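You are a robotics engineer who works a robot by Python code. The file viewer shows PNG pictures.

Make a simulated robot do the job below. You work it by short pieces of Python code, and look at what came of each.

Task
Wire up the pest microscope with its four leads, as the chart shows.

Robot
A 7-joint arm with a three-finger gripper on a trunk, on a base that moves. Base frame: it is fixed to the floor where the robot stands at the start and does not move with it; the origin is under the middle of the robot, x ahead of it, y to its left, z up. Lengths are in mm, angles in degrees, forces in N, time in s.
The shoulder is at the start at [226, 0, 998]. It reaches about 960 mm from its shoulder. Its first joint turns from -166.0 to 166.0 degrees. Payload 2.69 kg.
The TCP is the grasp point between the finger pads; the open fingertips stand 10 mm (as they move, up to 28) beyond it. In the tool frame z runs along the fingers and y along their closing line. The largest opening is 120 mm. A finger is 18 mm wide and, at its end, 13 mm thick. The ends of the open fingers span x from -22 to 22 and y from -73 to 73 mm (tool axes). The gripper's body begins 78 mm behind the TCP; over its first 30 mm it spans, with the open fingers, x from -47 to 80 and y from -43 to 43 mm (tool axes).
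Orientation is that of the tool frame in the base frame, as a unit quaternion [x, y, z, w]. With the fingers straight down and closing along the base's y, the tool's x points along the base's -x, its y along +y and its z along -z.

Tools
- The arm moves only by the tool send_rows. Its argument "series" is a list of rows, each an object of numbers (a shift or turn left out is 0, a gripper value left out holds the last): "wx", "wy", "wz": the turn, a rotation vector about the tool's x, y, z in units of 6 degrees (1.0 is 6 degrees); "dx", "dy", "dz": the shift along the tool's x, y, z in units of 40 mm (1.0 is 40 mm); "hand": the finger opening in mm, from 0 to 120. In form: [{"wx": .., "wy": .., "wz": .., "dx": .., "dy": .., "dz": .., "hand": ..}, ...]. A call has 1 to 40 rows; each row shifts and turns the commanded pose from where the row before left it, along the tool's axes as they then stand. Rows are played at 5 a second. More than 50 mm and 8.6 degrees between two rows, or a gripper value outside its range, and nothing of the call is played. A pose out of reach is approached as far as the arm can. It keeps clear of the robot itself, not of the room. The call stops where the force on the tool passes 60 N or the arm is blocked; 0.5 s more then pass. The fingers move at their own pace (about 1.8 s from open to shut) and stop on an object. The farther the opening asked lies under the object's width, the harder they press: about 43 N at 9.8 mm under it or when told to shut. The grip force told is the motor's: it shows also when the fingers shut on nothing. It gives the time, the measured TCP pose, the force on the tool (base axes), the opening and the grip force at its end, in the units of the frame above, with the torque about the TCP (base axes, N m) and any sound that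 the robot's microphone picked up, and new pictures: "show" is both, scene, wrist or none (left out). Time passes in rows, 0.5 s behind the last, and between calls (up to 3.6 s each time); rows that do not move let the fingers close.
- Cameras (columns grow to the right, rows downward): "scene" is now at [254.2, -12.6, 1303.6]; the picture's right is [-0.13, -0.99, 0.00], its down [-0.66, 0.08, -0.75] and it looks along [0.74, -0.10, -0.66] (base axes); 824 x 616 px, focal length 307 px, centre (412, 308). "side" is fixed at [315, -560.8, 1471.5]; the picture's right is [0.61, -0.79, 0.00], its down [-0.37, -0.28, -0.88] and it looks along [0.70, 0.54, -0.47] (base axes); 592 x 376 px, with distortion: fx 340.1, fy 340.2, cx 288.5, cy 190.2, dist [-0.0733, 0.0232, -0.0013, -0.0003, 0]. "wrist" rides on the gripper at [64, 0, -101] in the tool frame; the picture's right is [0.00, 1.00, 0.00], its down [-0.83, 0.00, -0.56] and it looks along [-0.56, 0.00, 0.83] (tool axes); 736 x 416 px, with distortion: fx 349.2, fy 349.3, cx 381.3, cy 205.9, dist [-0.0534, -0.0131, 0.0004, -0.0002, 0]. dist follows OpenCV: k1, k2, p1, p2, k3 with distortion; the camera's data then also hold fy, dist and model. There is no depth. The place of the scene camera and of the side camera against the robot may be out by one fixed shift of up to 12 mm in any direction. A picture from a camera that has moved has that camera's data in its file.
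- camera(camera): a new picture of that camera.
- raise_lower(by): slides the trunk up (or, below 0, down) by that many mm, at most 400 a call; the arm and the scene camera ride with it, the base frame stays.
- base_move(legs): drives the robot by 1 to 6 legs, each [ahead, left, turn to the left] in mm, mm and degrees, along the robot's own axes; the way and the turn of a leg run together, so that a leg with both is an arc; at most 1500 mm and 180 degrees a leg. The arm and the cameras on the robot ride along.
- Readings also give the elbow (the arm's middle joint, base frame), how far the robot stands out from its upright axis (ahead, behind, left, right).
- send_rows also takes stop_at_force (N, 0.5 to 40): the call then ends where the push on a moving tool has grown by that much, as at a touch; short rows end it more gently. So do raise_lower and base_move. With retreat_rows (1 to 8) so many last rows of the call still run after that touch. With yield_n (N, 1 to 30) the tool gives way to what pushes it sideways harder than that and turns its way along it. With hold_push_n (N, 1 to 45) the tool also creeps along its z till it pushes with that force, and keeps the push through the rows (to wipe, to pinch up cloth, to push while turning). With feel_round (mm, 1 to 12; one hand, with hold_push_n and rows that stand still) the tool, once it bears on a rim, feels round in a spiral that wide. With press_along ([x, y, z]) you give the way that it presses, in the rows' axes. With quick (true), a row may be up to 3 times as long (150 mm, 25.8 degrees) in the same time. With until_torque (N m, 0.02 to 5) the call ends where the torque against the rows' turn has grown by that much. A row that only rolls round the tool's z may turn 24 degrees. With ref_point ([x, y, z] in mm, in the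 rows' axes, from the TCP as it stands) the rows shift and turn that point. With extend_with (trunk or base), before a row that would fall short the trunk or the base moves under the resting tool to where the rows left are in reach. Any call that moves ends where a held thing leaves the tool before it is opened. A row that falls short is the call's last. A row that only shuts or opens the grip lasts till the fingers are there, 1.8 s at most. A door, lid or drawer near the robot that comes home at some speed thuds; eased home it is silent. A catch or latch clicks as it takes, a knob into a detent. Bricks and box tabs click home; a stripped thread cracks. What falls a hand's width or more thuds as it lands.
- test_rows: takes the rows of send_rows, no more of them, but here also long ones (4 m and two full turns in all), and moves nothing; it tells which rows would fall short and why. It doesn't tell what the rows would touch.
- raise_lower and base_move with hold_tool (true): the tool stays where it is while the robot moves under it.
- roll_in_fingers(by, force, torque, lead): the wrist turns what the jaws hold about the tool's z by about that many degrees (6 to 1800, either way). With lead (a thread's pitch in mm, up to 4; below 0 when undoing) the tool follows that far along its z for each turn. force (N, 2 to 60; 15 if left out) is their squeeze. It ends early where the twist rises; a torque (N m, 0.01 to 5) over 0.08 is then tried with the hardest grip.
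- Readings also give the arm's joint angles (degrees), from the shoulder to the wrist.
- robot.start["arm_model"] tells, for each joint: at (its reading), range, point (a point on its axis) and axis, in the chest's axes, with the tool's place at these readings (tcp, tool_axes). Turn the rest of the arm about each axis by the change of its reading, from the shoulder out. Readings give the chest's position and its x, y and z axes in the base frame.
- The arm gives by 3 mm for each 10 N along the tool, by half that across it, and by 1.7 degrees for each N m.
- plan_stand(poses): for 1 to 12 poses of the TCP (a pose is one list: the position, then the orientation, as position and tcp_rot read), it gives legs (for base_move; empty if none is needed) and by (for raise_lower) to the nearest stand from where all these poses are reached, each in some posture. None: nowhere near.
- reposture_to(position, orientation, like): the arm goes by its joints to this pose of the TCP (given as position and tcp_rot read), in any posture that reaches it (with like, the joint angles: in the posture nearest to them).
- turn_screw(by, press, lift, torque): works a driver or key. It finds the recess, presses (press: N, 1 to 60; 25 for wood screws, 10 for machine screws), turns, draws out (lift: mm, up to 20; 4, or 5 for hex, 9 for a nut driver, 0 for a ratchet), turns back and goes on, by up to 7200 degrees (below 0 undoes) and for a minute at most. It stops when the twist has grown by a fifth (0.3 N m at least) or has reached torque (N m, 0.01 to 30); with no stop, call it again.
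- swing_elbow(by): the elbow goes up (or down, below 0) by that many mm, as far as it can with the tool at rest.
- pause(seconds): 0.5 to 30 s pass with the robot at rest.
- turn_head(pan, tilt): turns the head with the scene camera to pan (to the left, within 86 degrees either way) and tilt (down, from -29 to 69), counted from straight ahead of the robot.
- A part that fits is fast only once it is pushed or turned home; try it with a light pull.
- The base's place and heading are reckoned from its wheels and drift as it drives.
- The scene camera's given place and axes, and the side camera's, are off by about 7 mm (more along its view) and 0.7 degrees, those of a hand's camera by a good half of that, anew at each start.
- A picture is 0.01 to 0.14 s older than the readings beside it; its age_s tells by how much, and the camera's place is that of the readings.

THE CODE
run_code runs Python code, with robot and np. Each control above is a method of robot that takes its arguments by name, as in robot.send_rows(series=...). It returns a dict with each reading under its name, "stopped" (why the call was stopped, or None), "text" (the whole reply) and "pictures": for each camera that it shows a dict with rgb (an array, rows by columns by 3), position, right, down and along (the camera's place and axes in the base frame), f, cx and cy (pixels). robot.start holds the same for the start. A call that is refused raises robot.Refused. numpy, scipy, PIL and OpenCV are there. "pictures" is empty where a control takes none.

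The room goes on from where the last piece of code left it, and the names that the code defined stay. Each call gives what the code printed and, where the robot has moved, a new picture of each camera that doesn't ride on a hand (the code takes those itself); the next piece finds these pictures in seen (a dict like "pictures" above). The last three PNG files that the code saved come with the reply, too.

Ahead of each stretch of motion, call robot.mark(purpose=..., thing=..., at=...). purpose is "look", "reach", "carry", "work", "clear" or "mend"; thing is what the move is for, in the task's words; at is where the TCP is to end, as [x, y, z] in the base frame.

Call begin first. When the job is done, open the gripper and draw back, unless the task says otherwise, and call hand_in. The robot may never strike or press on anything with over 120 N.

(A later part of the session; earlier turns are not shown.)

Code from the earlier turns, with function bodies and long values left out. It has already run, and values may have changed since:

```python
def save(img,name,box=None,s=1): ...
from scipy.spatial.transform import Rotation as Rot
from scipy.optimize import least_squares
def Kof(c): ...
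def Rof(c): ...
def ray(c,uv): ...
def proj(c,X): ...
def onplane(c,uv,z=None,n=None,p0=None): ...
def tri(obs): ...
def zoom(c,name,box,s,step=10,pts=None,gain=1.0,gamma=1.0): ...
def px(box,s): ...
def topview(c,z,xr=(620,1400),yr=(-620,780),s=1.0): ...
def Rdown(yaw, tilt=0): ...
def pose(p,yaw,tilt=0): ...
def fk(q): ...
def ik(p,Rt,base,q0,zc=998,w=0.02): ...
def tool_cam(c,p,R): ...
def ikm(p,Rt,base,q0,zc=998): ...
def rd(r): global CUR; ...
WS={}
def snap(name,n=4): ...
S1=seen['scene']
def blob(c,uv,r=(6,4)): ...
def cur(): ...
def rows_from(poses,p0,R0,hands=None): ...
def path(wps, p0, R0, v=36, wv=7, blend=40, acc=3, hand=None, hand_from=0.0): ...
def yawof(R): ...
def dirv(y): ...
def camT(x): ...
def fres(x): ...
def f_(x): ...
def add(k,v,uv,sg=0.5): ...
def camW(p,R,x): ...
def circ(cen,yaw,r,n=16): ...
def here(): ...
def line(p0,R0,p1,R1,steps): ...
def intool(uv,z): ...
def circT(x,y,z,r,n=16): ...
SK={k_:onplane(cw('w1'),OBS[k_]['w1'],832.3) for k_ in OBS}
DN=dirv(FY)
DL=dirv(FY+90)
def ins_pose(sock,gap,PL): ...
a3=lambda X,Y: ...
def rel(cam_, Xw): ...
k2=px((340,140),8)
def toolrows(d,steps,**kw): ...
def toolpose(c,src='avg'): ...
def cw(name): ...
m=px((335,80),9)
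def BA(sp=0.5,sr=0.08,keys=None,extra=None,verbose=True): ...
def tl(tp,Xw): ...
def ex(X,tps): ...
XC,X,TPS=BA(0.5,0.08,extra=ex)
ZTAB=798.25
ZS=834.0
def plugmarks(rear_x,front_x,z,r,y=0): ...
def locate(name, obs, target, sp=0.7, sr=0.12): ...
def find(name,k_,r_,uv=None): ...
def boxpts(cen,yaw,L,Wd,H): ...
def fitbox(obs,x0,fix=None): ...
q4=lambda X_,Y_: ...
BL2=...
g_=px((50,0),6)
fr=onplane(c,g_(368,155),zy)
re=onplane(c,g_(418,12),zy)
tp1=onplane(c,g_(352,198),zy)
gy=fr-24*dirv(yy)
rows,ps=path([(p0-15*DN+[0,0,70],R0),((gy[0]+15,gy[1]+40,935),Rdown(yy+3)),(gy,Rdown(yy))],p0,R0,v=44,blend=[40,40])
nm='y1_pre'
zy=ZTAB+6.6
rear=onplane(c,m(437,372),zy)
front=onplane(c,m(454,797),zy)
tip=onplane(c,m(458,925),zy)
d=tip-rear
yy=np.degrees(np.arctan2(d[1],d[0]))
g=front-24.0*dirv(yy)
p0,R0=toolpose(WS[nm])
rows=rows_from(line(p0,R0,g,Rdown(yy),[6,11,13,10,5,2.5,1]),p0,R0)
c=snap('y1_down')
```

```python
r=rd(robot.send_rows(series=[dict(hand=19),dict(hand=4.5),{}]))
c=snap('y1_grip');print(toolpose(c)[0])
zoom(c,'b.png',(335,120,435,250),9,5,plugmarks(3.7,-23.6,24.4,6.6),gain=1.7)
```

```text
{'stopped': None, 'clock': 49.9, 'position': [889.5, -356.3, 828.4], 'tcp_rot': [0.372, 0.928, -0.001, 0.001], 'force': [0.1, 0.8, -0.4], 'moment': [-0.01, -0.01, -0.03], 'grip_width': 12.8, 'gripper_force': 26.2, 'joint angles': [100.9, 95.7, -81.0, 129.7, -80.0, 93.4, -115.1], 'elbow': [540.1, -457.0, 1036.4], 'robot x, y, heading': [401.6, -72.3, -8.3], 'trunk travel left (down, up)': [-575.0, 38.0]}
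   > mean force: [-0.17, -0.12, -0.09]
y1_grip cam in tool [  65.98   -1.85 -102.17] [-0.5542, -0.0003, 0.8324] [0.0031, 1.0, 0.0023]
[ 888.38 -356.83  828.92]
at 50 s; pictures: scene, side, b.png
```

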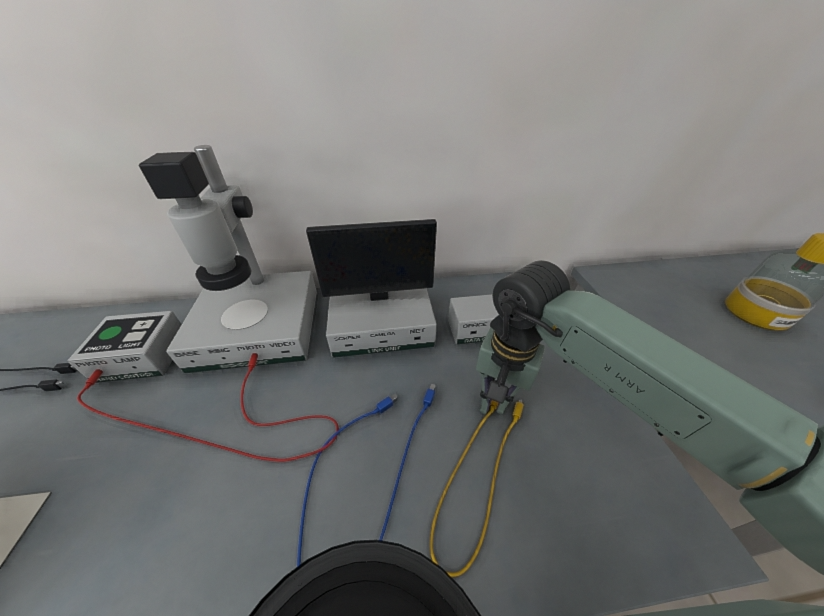

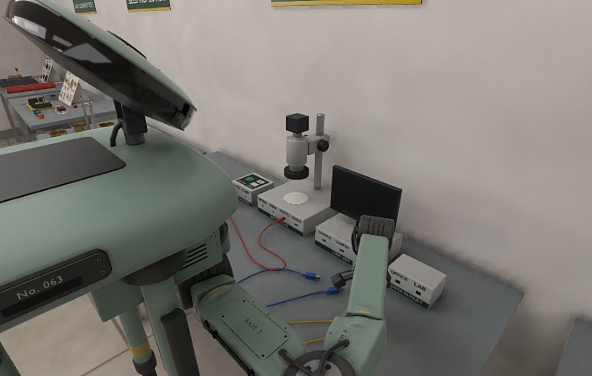

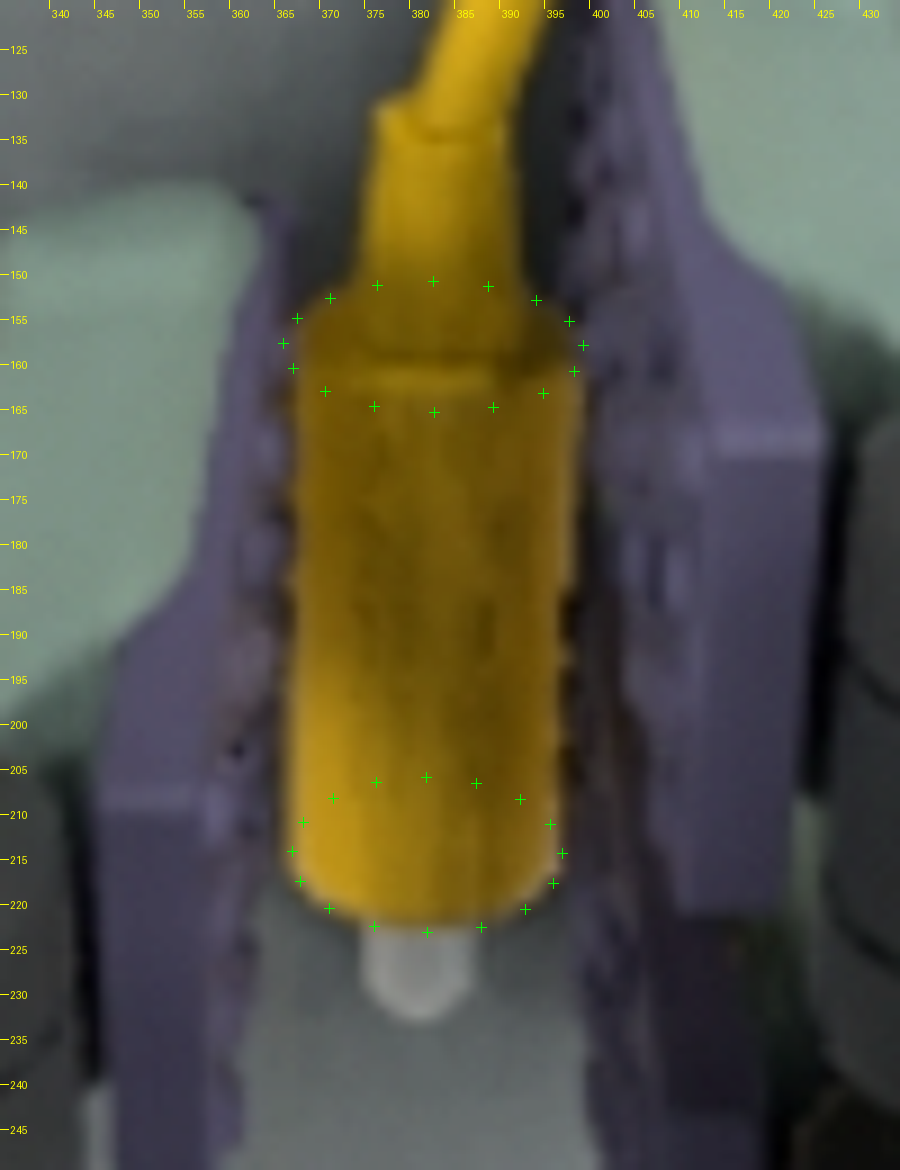

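```python
m2=px((335,120),9)
rear=intool(m2(437,340),24.3);tip=intool(m2(417,1008),24.3)
PL=dict(tip=tip,yaw=np.degrees(np.arctan2(tip[1]-rear[1],rear[0]-tip[0])));print(PL)
p0=np.array([888.0,-357.2,829.3]);R0=Rdown(-43.5)
pg,Rg=ins_pose(SK['m_ring'],12,PL)
rows,ps=path([(p0+[0,5,75],R0),((905,-120,915),Rdown(-10)),(pg-60*DN+[0,0,22],Rg),(pg-25*DN,Rg),(pg,Rg)],p0,R0,v=36,wv=7,blend=[40,100,30,15],acc=3,hand=3)
print(len(rows),robot.test_rows(series=rows)['text'])
robot.mark(purpose='carry',thing='yellow lead, first plug, to microscope RING',at=pg.tolist())
r=rd(robot.send_rows(series=rows+[{}]));CMD=(pg,Rg)
nm='y1_ins0';c=snap(nm);print(pg,toolpose(c)[0],yawof(toolpose(c)[1]));save(c['rgb'],'a.png',None,2)
zoom(c,'b.png',(340,140,425,290),8,10,np.vstack([proj(cw(nm),SK['m_ring']),plugmarks(3.7,-23.6,24.4,6.6)]),gain=1.5)
```

```text
{'tip': array([-33.1 ,  -0.42,  24.3 ]), 'yaw': np.float64(-0.8691781787052377)}
21 every row is in reach
{'stopped': None, 'clock': 54.5, 'position': [1066.9, 121.4, 857.3], 'tcp_rot': [0.063, 0.998, 0.0, -0.001], 'force': [-0.1, 0.0, -0.3], 'moment': [0.01, 0.01, 0.0], 'grip_width': 12.8, 'gripper_force': 42.9, 'joint angles': [17.4, 106.3, -88.9, 103.0, -73.9, 87.5, -95.7], 'elbow': [953.2, -221.8, 1098.3], 'robot x, y, heading': [401.6, -72.3, -8.3], 'trunk travel left (down, up)': [-575.0, 38.0]}
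y1_ins0 cam in tool [  66.11   -0.1  -100.67] [-0.5587, 0.0016, 0.8293] [0.0048, 0.9999, 0.0014]
[1065.82  120.35  858.25] [1066.64  121.26  857.25] -7.229194401636853
at 55 s; pictures: scene, side, a.png, b.png
```

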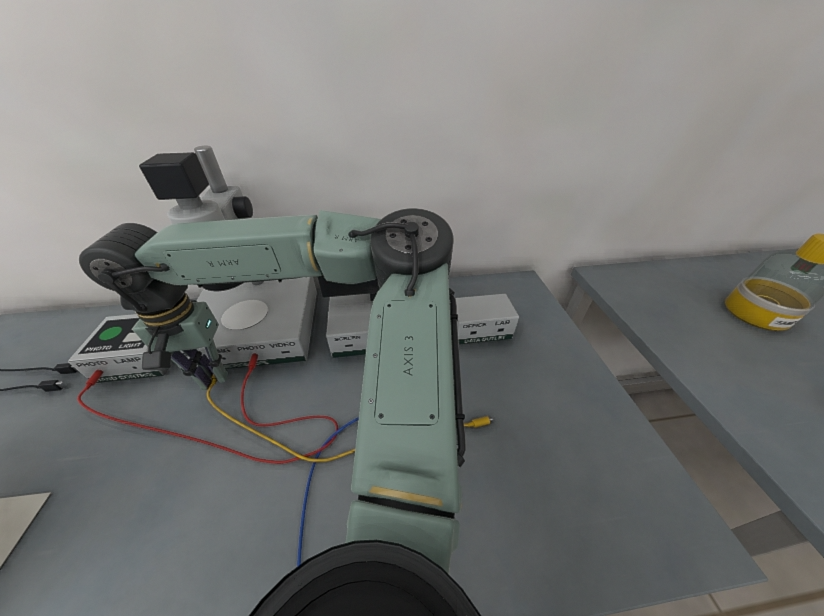

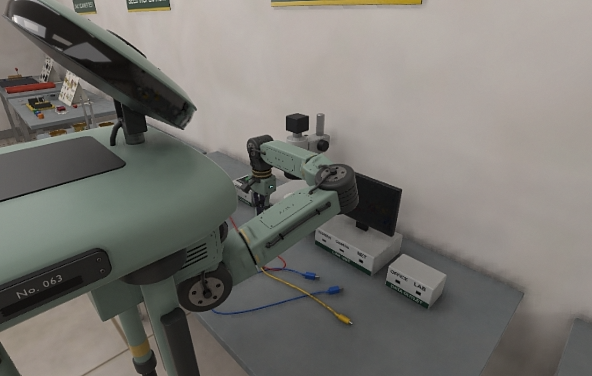

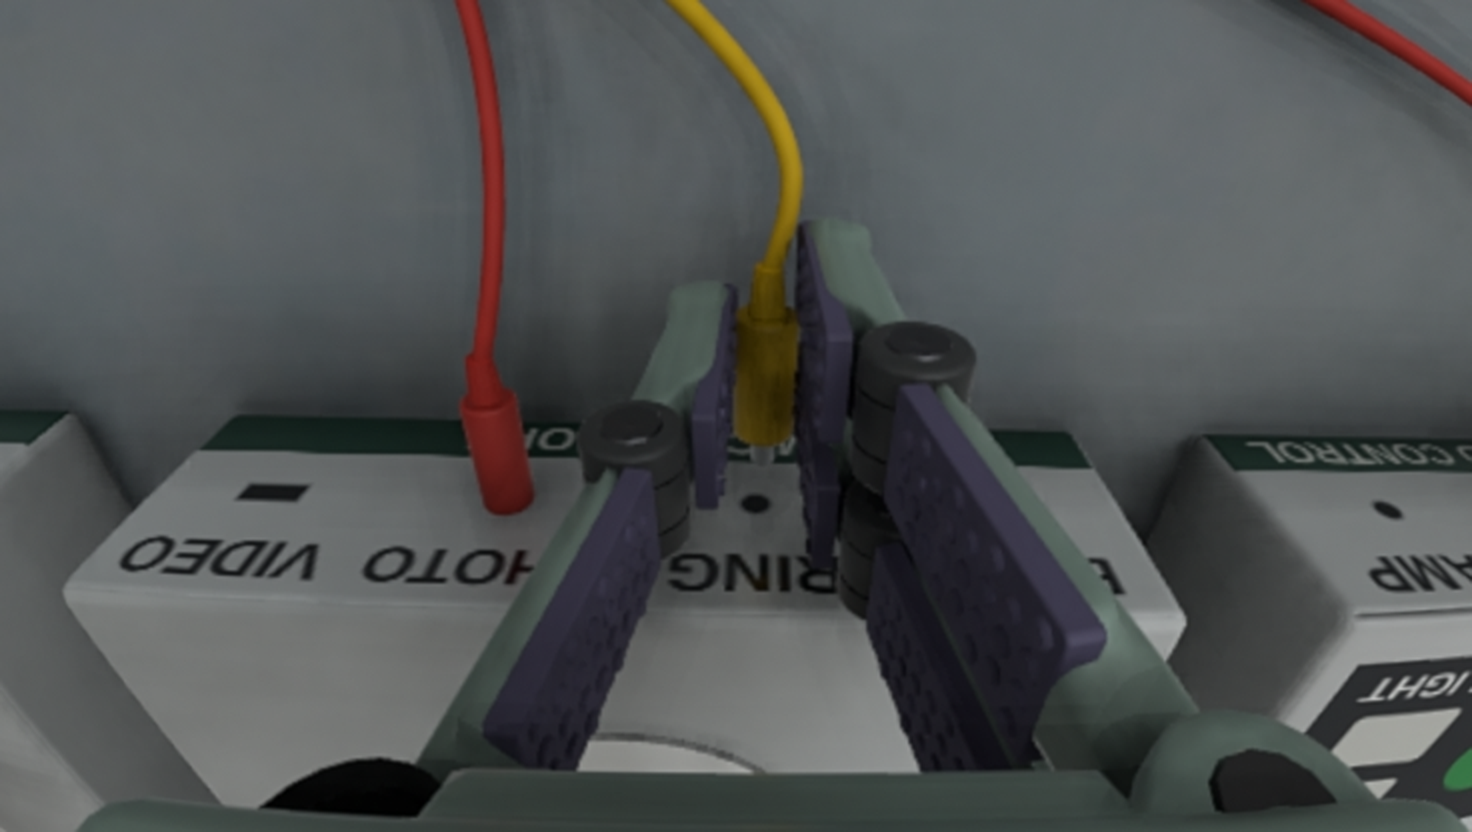

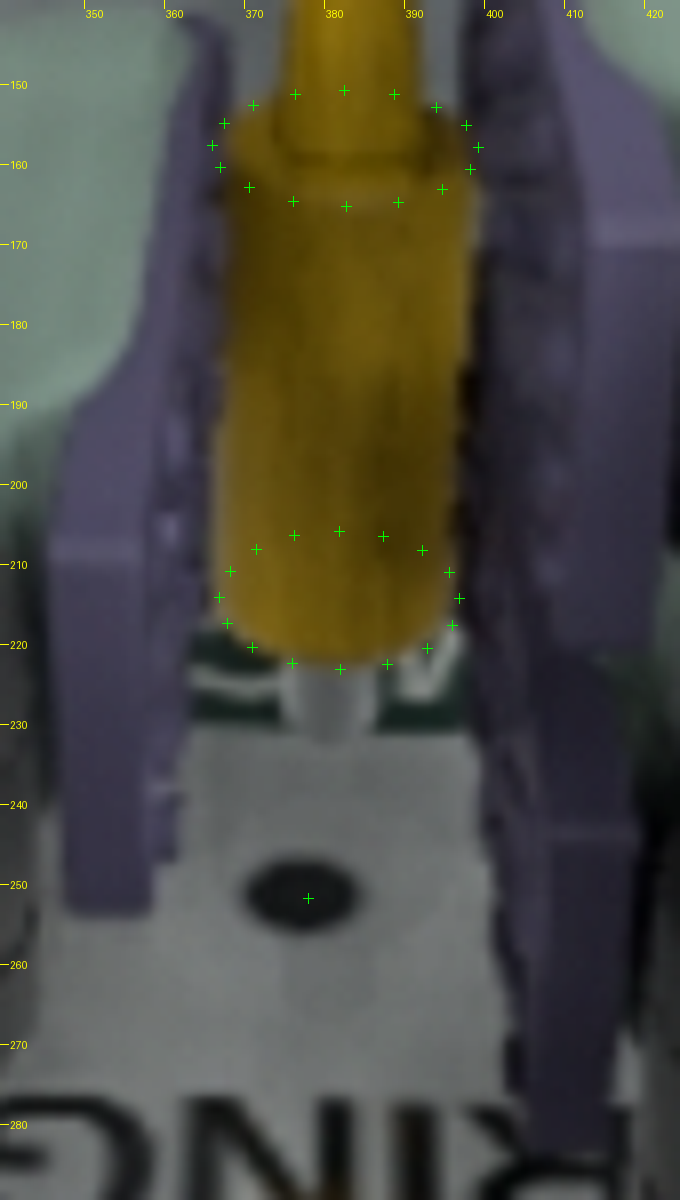

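```python
obs={'m_ring':(find(nm,'m_ring',(11,8)),.3),'hc_lamp':(find(nm,'hc_lamp',(11,8)),.3),'m_video':(find(nm,'m_video',(23,8)),.3)}
st,tp=locate(nm,obs,'m_ring');print('socket in tool',st)
tip=intool(k2(327,732),24.3);front=intool(k2(331,595),24.3);print(tip,front)
def ins_rows(st,tp,tip,xfront,over=4.5,lead=3.0):
    n=tp[1].inv().apply(DN)            # face normal in the tool frame
    gap=(st-tip)@n;off=st-tip-gap*n;depth=(tip[0]-xfront)*-1
    first=gap-lead;rest=lead+depth+over
    print('gap',round(gap,1),'offset',off,'depth',round(depth,1))
    k_=int(np.ceil((rest-7)/2.5));steps=[(rest-7)/k_]*k_+[2,1.5,1.5,1,1]
    return toolrows(first*n+off,[1,1])+toolrows(rest*n,steps),gap+depth
rows,trav=ins_rows(st,tp,tip,-23.5)
robot.mark(purpose='work',thing='yellow lead, first plug, into microscope RING',at=(tp[0]+trav*DN).tolist())
pa=tp[0]
r=rd(robot.send_rows(series=rows,stop_at_force=20))
nm='y1_ins1';c=snap(nm);pb=toolpose(c)[0];print(pb,'moved',(pb-pa)@DN,(pb-pa)@DL,(pb-pa)[2])
obs={'hc_lamp':(find(nm,'hc_lamp',(11,8)),.3),'m_video':(find(nm,'m_video',(23,8)),.3)}
_,tp=locate(nm,obs,'hc_lamp');print(tl(tp,SK['m_ring']))
zoom(c,'b.png',(345,140,420,270),8,5,plugmarks(3.7,-23.6,24.4,6.6),gain=1.7)
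```

```text
m_ring [378.1 251.9] [377.35 251.48]
hc_lamp [694.2 255.2] [693.36 254.6 ]
m_video [136.4 246.2] [136.25 245.78]
dpose [ 0.06  0.26  0.29  0.02 -0.01 -0.01] dsock [-0.07 -0.02  0.03] cost 0.6
socket in tool [-44.37  -1.95  23.57]
[-32.81  -0.63  24.3 ] [-23.34  -0.48  24.3 ]
gap 11.6 offset [ 0.02 -1.13 -0.72] depth 9.3
{'stopped': None, 'clock': 57.0, 'position': [1088.0, 117.1, 859.8], 'tcp_rot': [0.062, 0.998, -0.001, -0.004], 'force': [-10.0, 0.2, 0.6], 'moment': [0.0, 0.19, -0.05], 'grip_width': 12.8, 'gripper_force': 43.1, 'joint angles': [16.6, 105.7, -89.4, 98.6, -73.9, 88.5, -99.4], 'elbow': [955.3, -216.2, 1097.5], 'robot x, y, heading': [401.6, -72.3, -8.3], 'trunk travel left (down, up)': [-575.0, 38.0]}
   > heard: snap
y1_ins1 cam in tool [  66.1     0.47 -102.49] [-0.5553, 0.002, 0.8317] [0.0045, 0.9999, 0.0006]
[1087.59  117.29  860.52] moved 21.273891212630513 -1.2239046335238537 2.9874340030760322
hc_lamp [712.6 218.7] [715.   220.64]
m_video [126.  205.4] [124.25 207.67]
dpose [-0.17 -0.02 -1.44 -0.01  0.02 -0.03] dsock [ 0.12 -0.11] cost 4.8
[-23.5   -0.25  24.92]
at 57 s; pictures: scene, side, b.png
```

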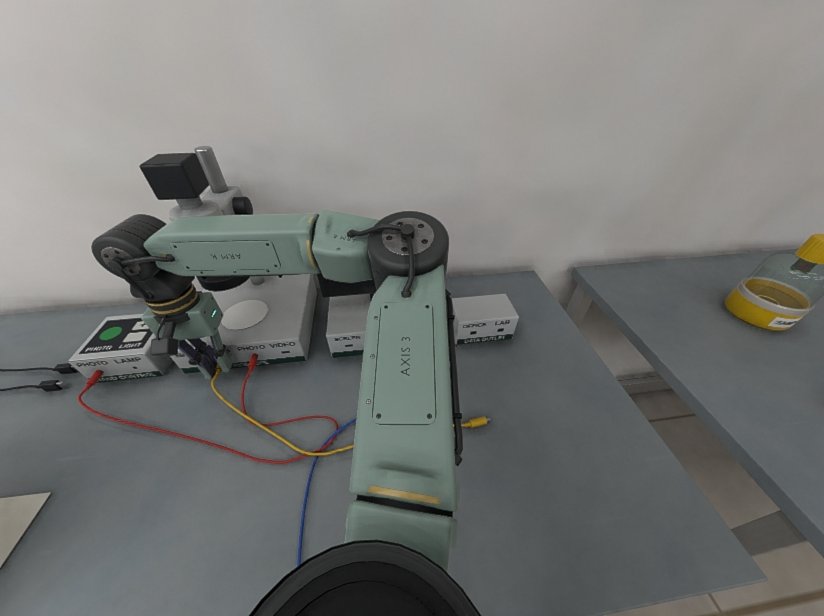

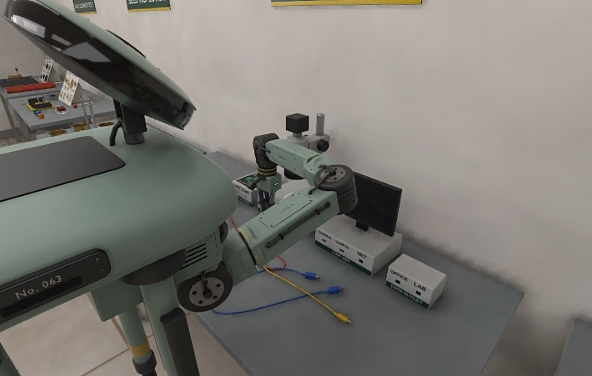

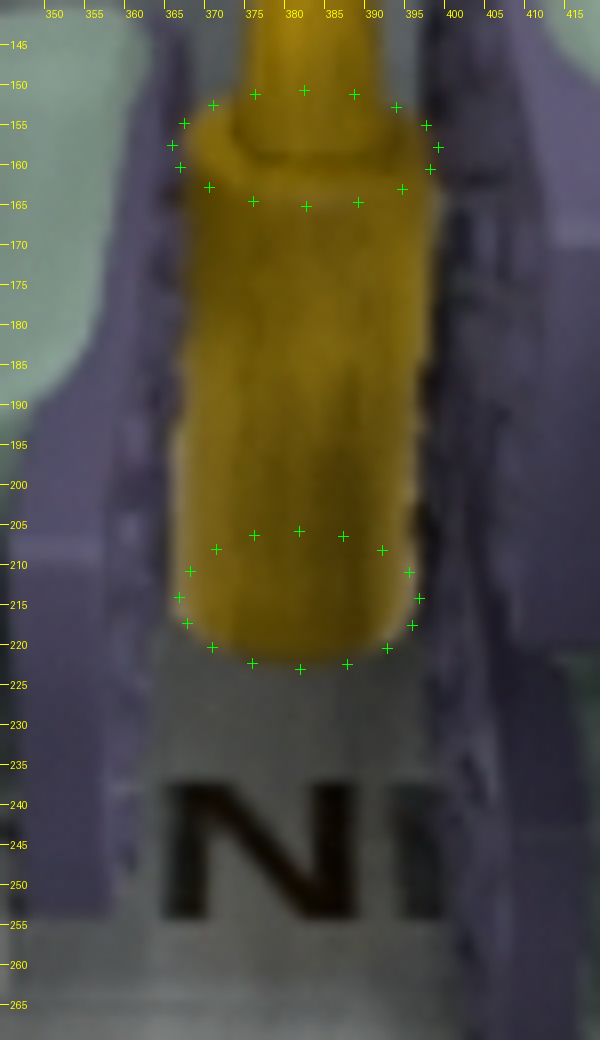

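```python
robot.mark(purpose='work',thing='yellow lead, first plug: light pull',at=(pb-1*DN).tolist())
r=rd(robot.send_rows(series=toolrows([5.5,0,0],[2,2,1.5])+[{},{}]))
nm='y1_pull';c=snap(nm);find(nm,'hc_lamp',(11,8))
for k_ in SK: SK[k_][2]=ZS
sc=px((0,290),3.4)
SO={'hc_photo':sc(341,275),'hc_lamp':sc(460,264),'m_base':sc(656,243),'m_ring':sc(762,232),'m_photo':sc(867,221),'m_video':sc(971,211),'l_screen':sc(1186,188),'l_camera':sc(1304,177),'l_net':sc(1419,165),'o_office':sc(1609,145),'o_lab':sc(1703,135)}
pts3=[SK[k_] for k_ in SO];pts2=[blob(S1,SO[k_],(3,2) if k_[:2] in('hc',) or k_ in('m_base','m_ring','m_photo') else (6,2)) for k_ in SO]
pts3+=[(X['r1tip']*0.33+X['r1rear']*0.67),np.array([963.2,218.5,804.05]),np.array([BL2[0],BL2[1],ZTAB+8])];pts2+=[sc(546,477),sc(488,559),q4(1555,222)]
def fixcam(c,z):
    Rr=Rot.from_rotvec(np.radians(z[3:6]));return dict(c,position=c['position']+z[:3],right=Rr.apply(c['right']),down=Rr.apply(c['down']),along=Rr.apply(c['along']))
s=least_squares(lambda z:np.r_[((proj(fixcam(S1,z),pts3)-np.array(pts2))/0.4).ravel(),z[:3]/10,z[3:]/0.7],np.zeros(6));ZSC=s.x
print(ZSC,np.abs(s.fun[:-6]).max()*.4)
def scn(n=3):
    ims=[robot.camera(camera='scene')['pictures']['scene'] for i in range(n)]
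    c=dict(ims[-1]);c['rgb']=np.mean([i['rgb'].astype(np.float32) for i in ims],0).round().astype(np.uint8);return fixcam(c,ZSC)
S=scn();print(S['position'],fixcam(S1,ZSC)['position'])
topview(S,ZTAB+6.5,(800,900),(-380,-260),10).save('a.png')
```

```text
{'stopped': None, 'clock': 58.0, 'position': [1087.7, 117.2, 859.4], 'tcp_rot': [0.063, 0.998, 0.0, 0.001], 'force': [2.5, 0.2, 0.8], 'moment': [-0.02, -0.01, 0.03], 'grip_width': 12.8, 'gripper_force': 43.4, 'joint angles': [16.9, 105.9, -89.3, 99.4, -74.4, 88.1, -98.7], 'elbow': [953.8, -218.8, 1098.3], 'robot x, y, heading': [401.7, -72.3, -8.3], 'trunk travel left (down, up)': [-575.0, 38.0]}
   > mean force: [2.39, 0.35, -0.23]
y1_pull cam in tool [  66.36    0.24 -101.03] [-0.5564, 0.0024, 0.831] [0.0044, 1.0, 0.0]
hc_lamp [713.3 218.7] [714.75 219.42]
[-20.39  -9.71  -7.79  -0.22  -1.09  -0.57] 0.6048982816167836
[ 632.51 -130.61 1295.41] [ 632.01 -130.61 1295.71]
at 58 s; pictures: scene, side, a.png
```

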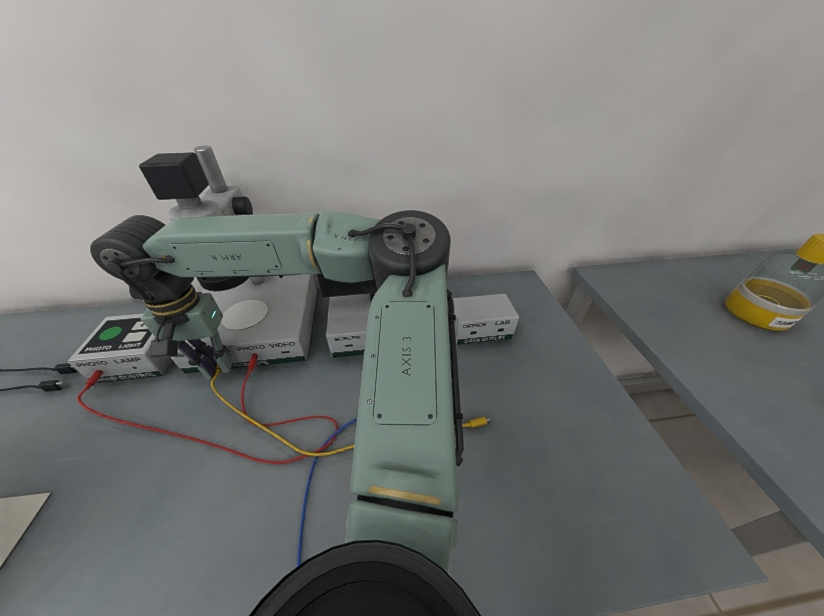

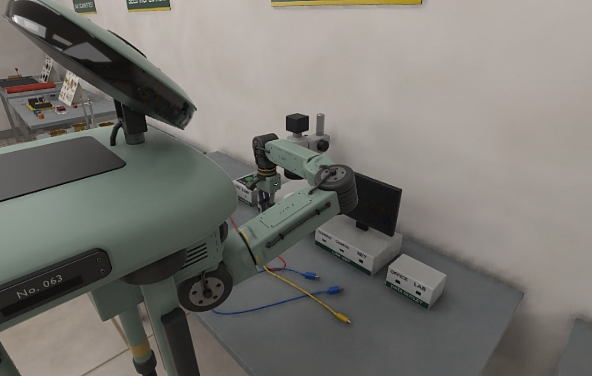

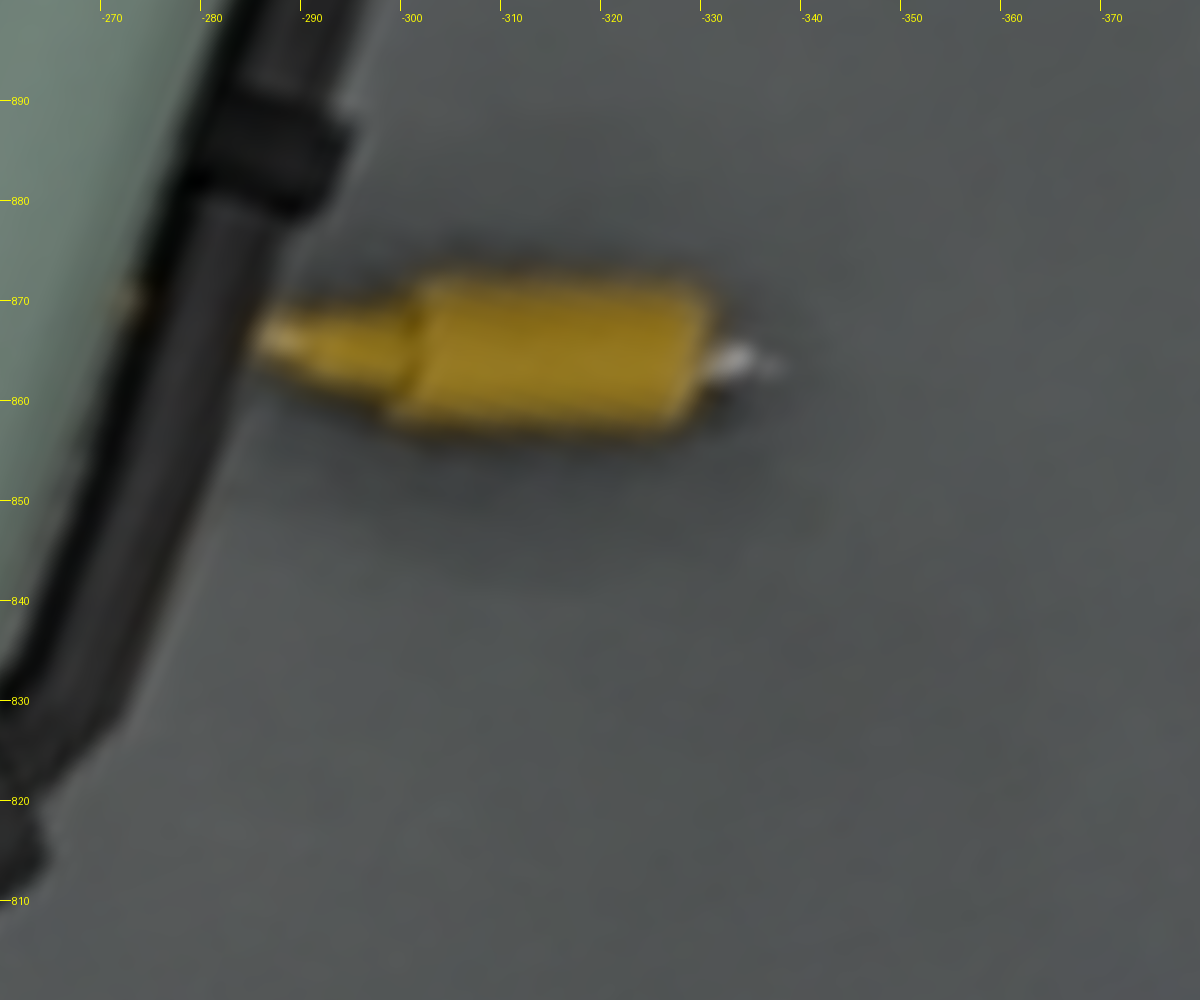

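```python
yy=-92;gy=np.array([864.9,-305,880.])
p0=np.array([1086.8,117.4,859.0]);R0=Rdown(-7.2)
rows,ps=path([(p0-12*DN+[0,0,55],R0),((gy[0]+15,gy[1]+35,920),Rdown(yy+7)),(gy,Rdown(yy))],p0,R0,v=44,wv=7.5,blend=[30,35])
print(len(rows),robot.test_rows(series=rows)['text'])
robot.mark(purpose='clear',thing='yellow lead, first plug',at=ps[3][0].tolist())
r=rd(robot.send_rows(series=[dict(hand=22),dict(hand=31)]))
robot.mark(purpose='reach',thing='yellow lead, second plug',at=gy.tolist())
r=rd(robot.send_rows(series=rows+[{}]));CMD=(gy,Rdown(yy))
c=snap('y2_pre');print(gy,toolpose(c)[0]);save(c['rgb'],'a.png',None,2);zoom(c,'b.png',(335,80,435,215),9,5,gain=1.5)
```

```text
17 every row is in reach
{'stopped': None, 'clock': 59.0, 'position': [1087.6, 117.0, 858.5], 'tcp_rot': [0.063, 0.998, 0.0, 0.001], 'force': [0.6, -0.5, -0.4], 'moment': [-0.04, -0.04, 0.0], 'grip_width': 31.3, 'gripper_force': 0.5, 'joint angles': [16.9, 105.9, -89.3, 99.6, -74.4, 88.0, -98.5], 'elbow': [953.8, -218.8, 1098.3], 'robot x, y, heading': [401.6, -72.3, -8.3], 'trunk travel left (down, up)': [-575.0, 38.0]}
   > mean force: [0.91, -0.05, 0.22]
{'stopped': None, 'clock': 62.8, 'position': [862.3, -306.1, 879.3], 'tcp_rot': [0.72, 0.694, 0.003, 0.001], 'force': [-0.6, 0.2, 0.7], 'moment': [-0.02, -0.01, -0.05], 'grip_width': 31.3, 'gripper_force': 0.1, 'joint angles': [103.0, 100.2, -71.5, 136.7, -69.6, 94.6, -59.8], 'elbow': [529.6, -445.6, 1073.1], 'robot x, y, heading': [401.6, -72.3, -8.3], 'trunk travel left (down, up)': [-575.0, 38.0]}
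y2_pre cam in tool [  65.58   -1.13 -101.52] [-0.5574, 0.0008, 0.8302] [0.0021, 1.0, 0.0004]
[ 864.9 -305.   880. ] [ 861.57 -306.03  879.61]
at 63 s; pictures: scene, side, a.png, b.png
```

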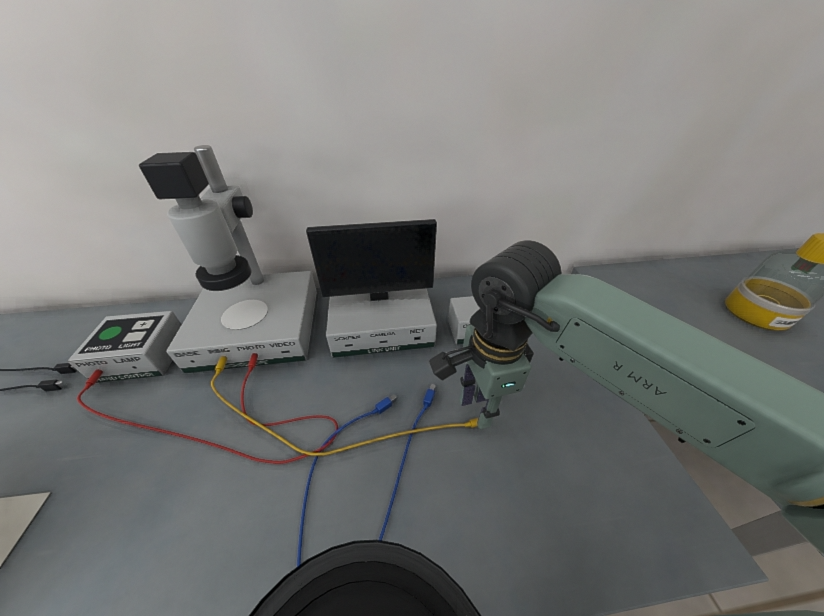

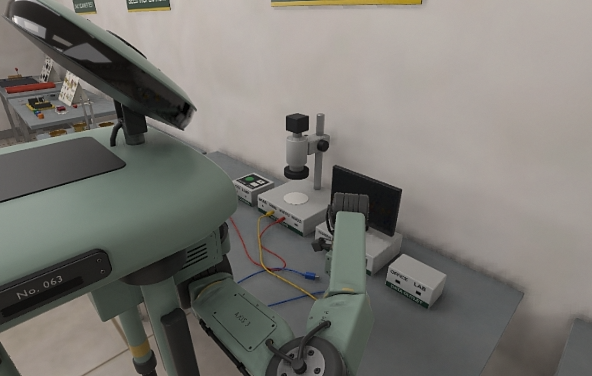

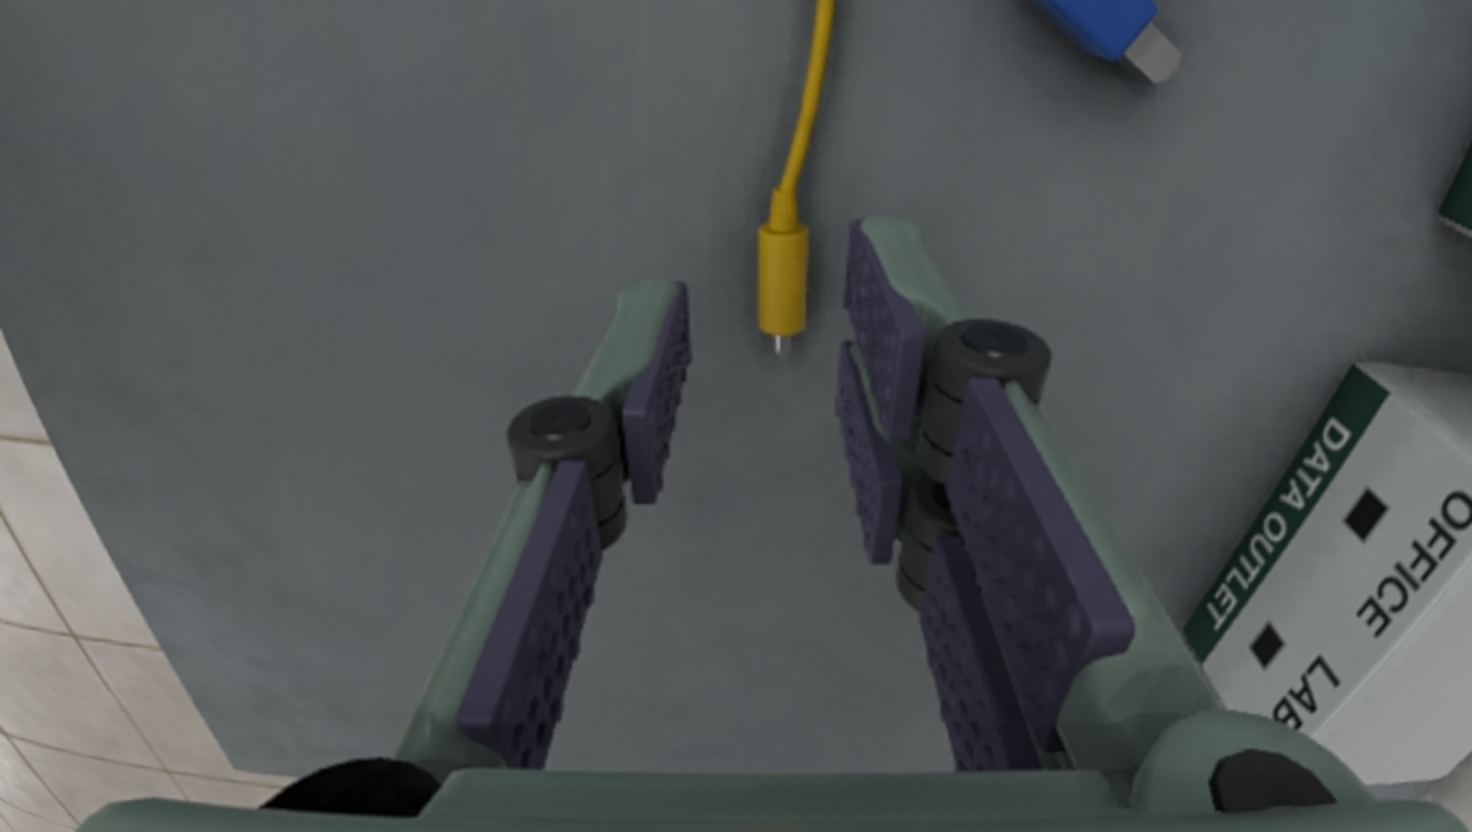

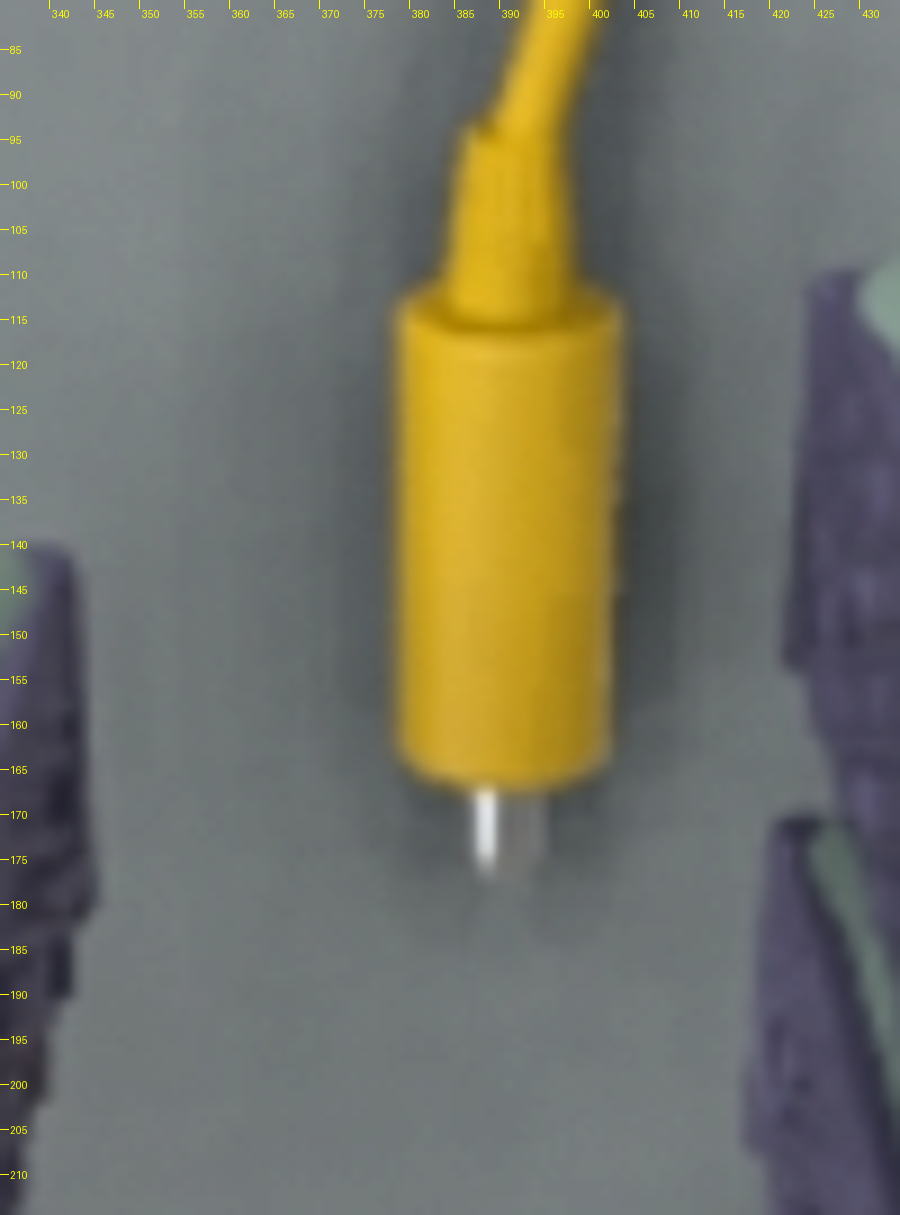

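```python
nm='y2_pre';c=cw(nm)
for k_,r_ in (('o_office',(15,17)),('o_lab',(13,15))):
    u=find(nm,k_,r_);add(k_,nm,u,.3)
rear=onplane(c,m(511,312),zy);front=onplane(c,m(504,746),zy)
d=front-rear;yy=np.degrees(np.arctan2(d[1],d[0]));print(rear,front,yy,np.linalg.norm(front-rear))
g=front-24.0*dirv(yy);g[2]=829.6
pm,R0=toolpose(WS[nm]);p0=pm+np.array([.5,.5,0])*(CMD[0]-pm);print(pm,p0,g,np.degrees((R0*Rdown(yawof(R0)).inv()).as_rotvec()))
R0=Rot.concatenate([R0,Rdown(yawof(R0))]).mean()
rows=rows_from(line(p0,R0,g,Rdown(yy),[6,11,13,10,5,2.5,1]),p0,R0)
robot.mark(purpose='reach',thing='yellow lead, second plug',at=g.tolist())
r=rd(robot.send_rows(series=rows))
c=snap('y2_down');print(toolpose(c)[0])
zoom(c,'b.png',(335,120,435,250),9,5,plugmarks(3.5,-24,829.5-zy,6.6),gain=1.5)
```

```text
o_office [680.4 258.8] [682.35 256.86]
o_lab [631.1 324.4] [632.96 322.31]
[ 866.76 -301.72  804.85] [ 865.94 -329.42  804.85] -91.6885220214682 27.714625023144393
[ 861.57 -306.03  879.61] [ 863.23 -305.51  879.61] [ 866.65 -305.43  829.6 ] [ 0.11 -0.28 -0.  ]
{'stopped': None, 'clock': 64.5, 'position': [866.8, -305.9, 829.6], 'tcp_rot': [0.717, 0.697, 0.001, 0.002], 'force': [0.2, 0.4, 0.5], 'moment': [0.01, 0.0, 0.01], 'grip_width': 31.3, 'gripper_force': 0.1, 'joint angles': [102.1, 97.2, -79.7, 138.7, -77.6, 91.2, -59.2], 'elbow': [534.2, -449.7, 1048.8], 'robot x, y, heading': [401.6, -72.3, -8.3], 'trunk travel left (down, up)': [-575.0, 38.0]}
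y2_down cam in tool [  65.53   -1.83 -101.1 ] [-0.5564, 0.0025, 0.8309] [0.0044, 1.0, -0.0001]
[ 865.83 -305.79  829.66]
at 65 s; pictures: scene, side, b.png
```

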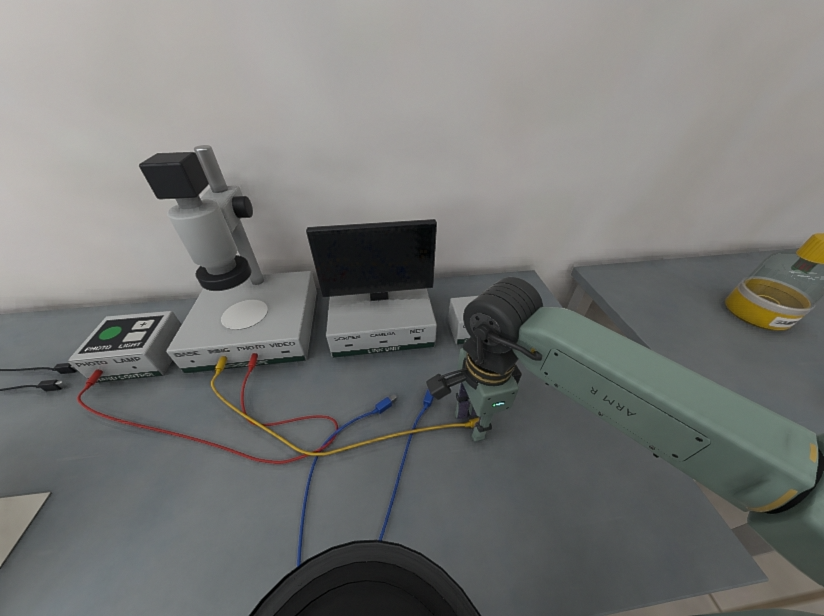

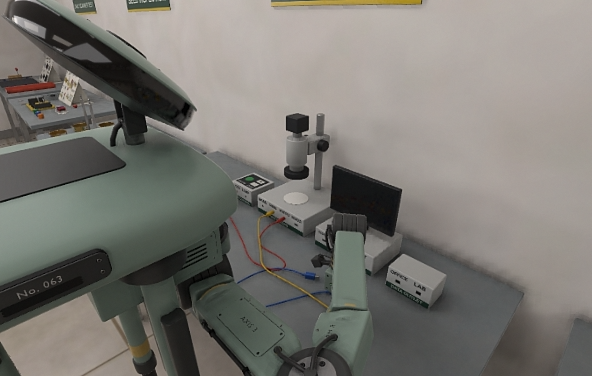

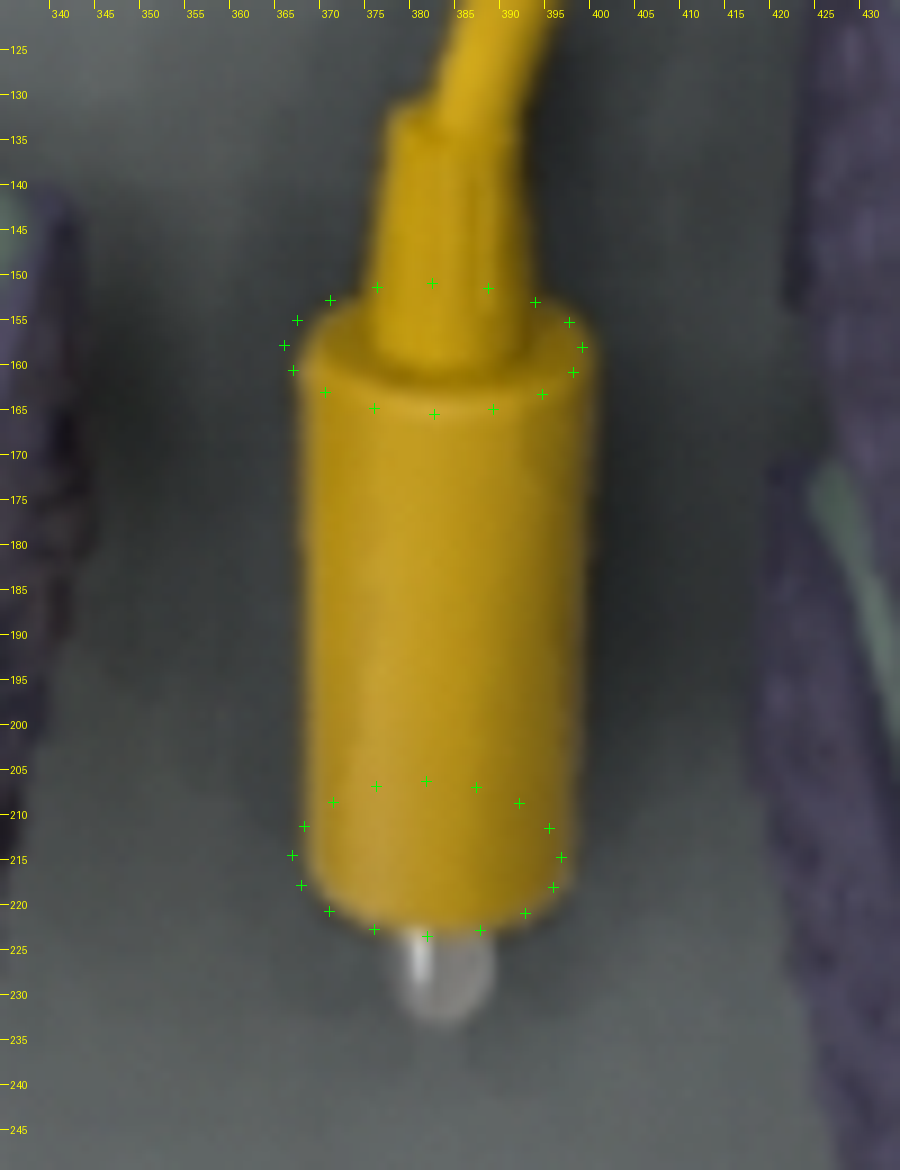

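```python
r=rd(robot.send_rows(series=[dict(hand=19),dict(hand=3.5),{}]))
c=snap('y2_grip');print(toolpose(c)[0])
zoom(c,'b.png',(335,120,435,250),9,5,plugmarks(3.5,-24,24.7,6.6),gain=1.7)
```

```text
{'stopped': None, 'clock': 65.9, 'position': [866.8, -305.8, 829.5], 'tcp_rot': [0.717, 0.697, 0.001, 0.002], 'force': [-0.6, 0.2, -0.1], 'moment': [-0.01, -0.01, 0.0], 'grip_width': 13.0, 'gripper_force': 33.3, 'joint angles': [102.1, 97.2, -79.7, 138.7, -77.6, 91.2, -59.2], 'elbow': [534.2, -449.7, 1048.8], 'robot x, y, heading': [401.6, -72.3, -8.3], 'trunk travel left (down, up)': [-575.0, 38.0]}
   > mean force: [-0.03, -0.15, 0.16]
y2_grip cam in tool [  65.43   -1.82 -101.1 ] [-0.5563, 0.0026, 0.831] [0.0044, 1.0, -0.0002]
[ 865.83 -305.73  829.56]
at 66 s; pictures: scene, side, b.png
```

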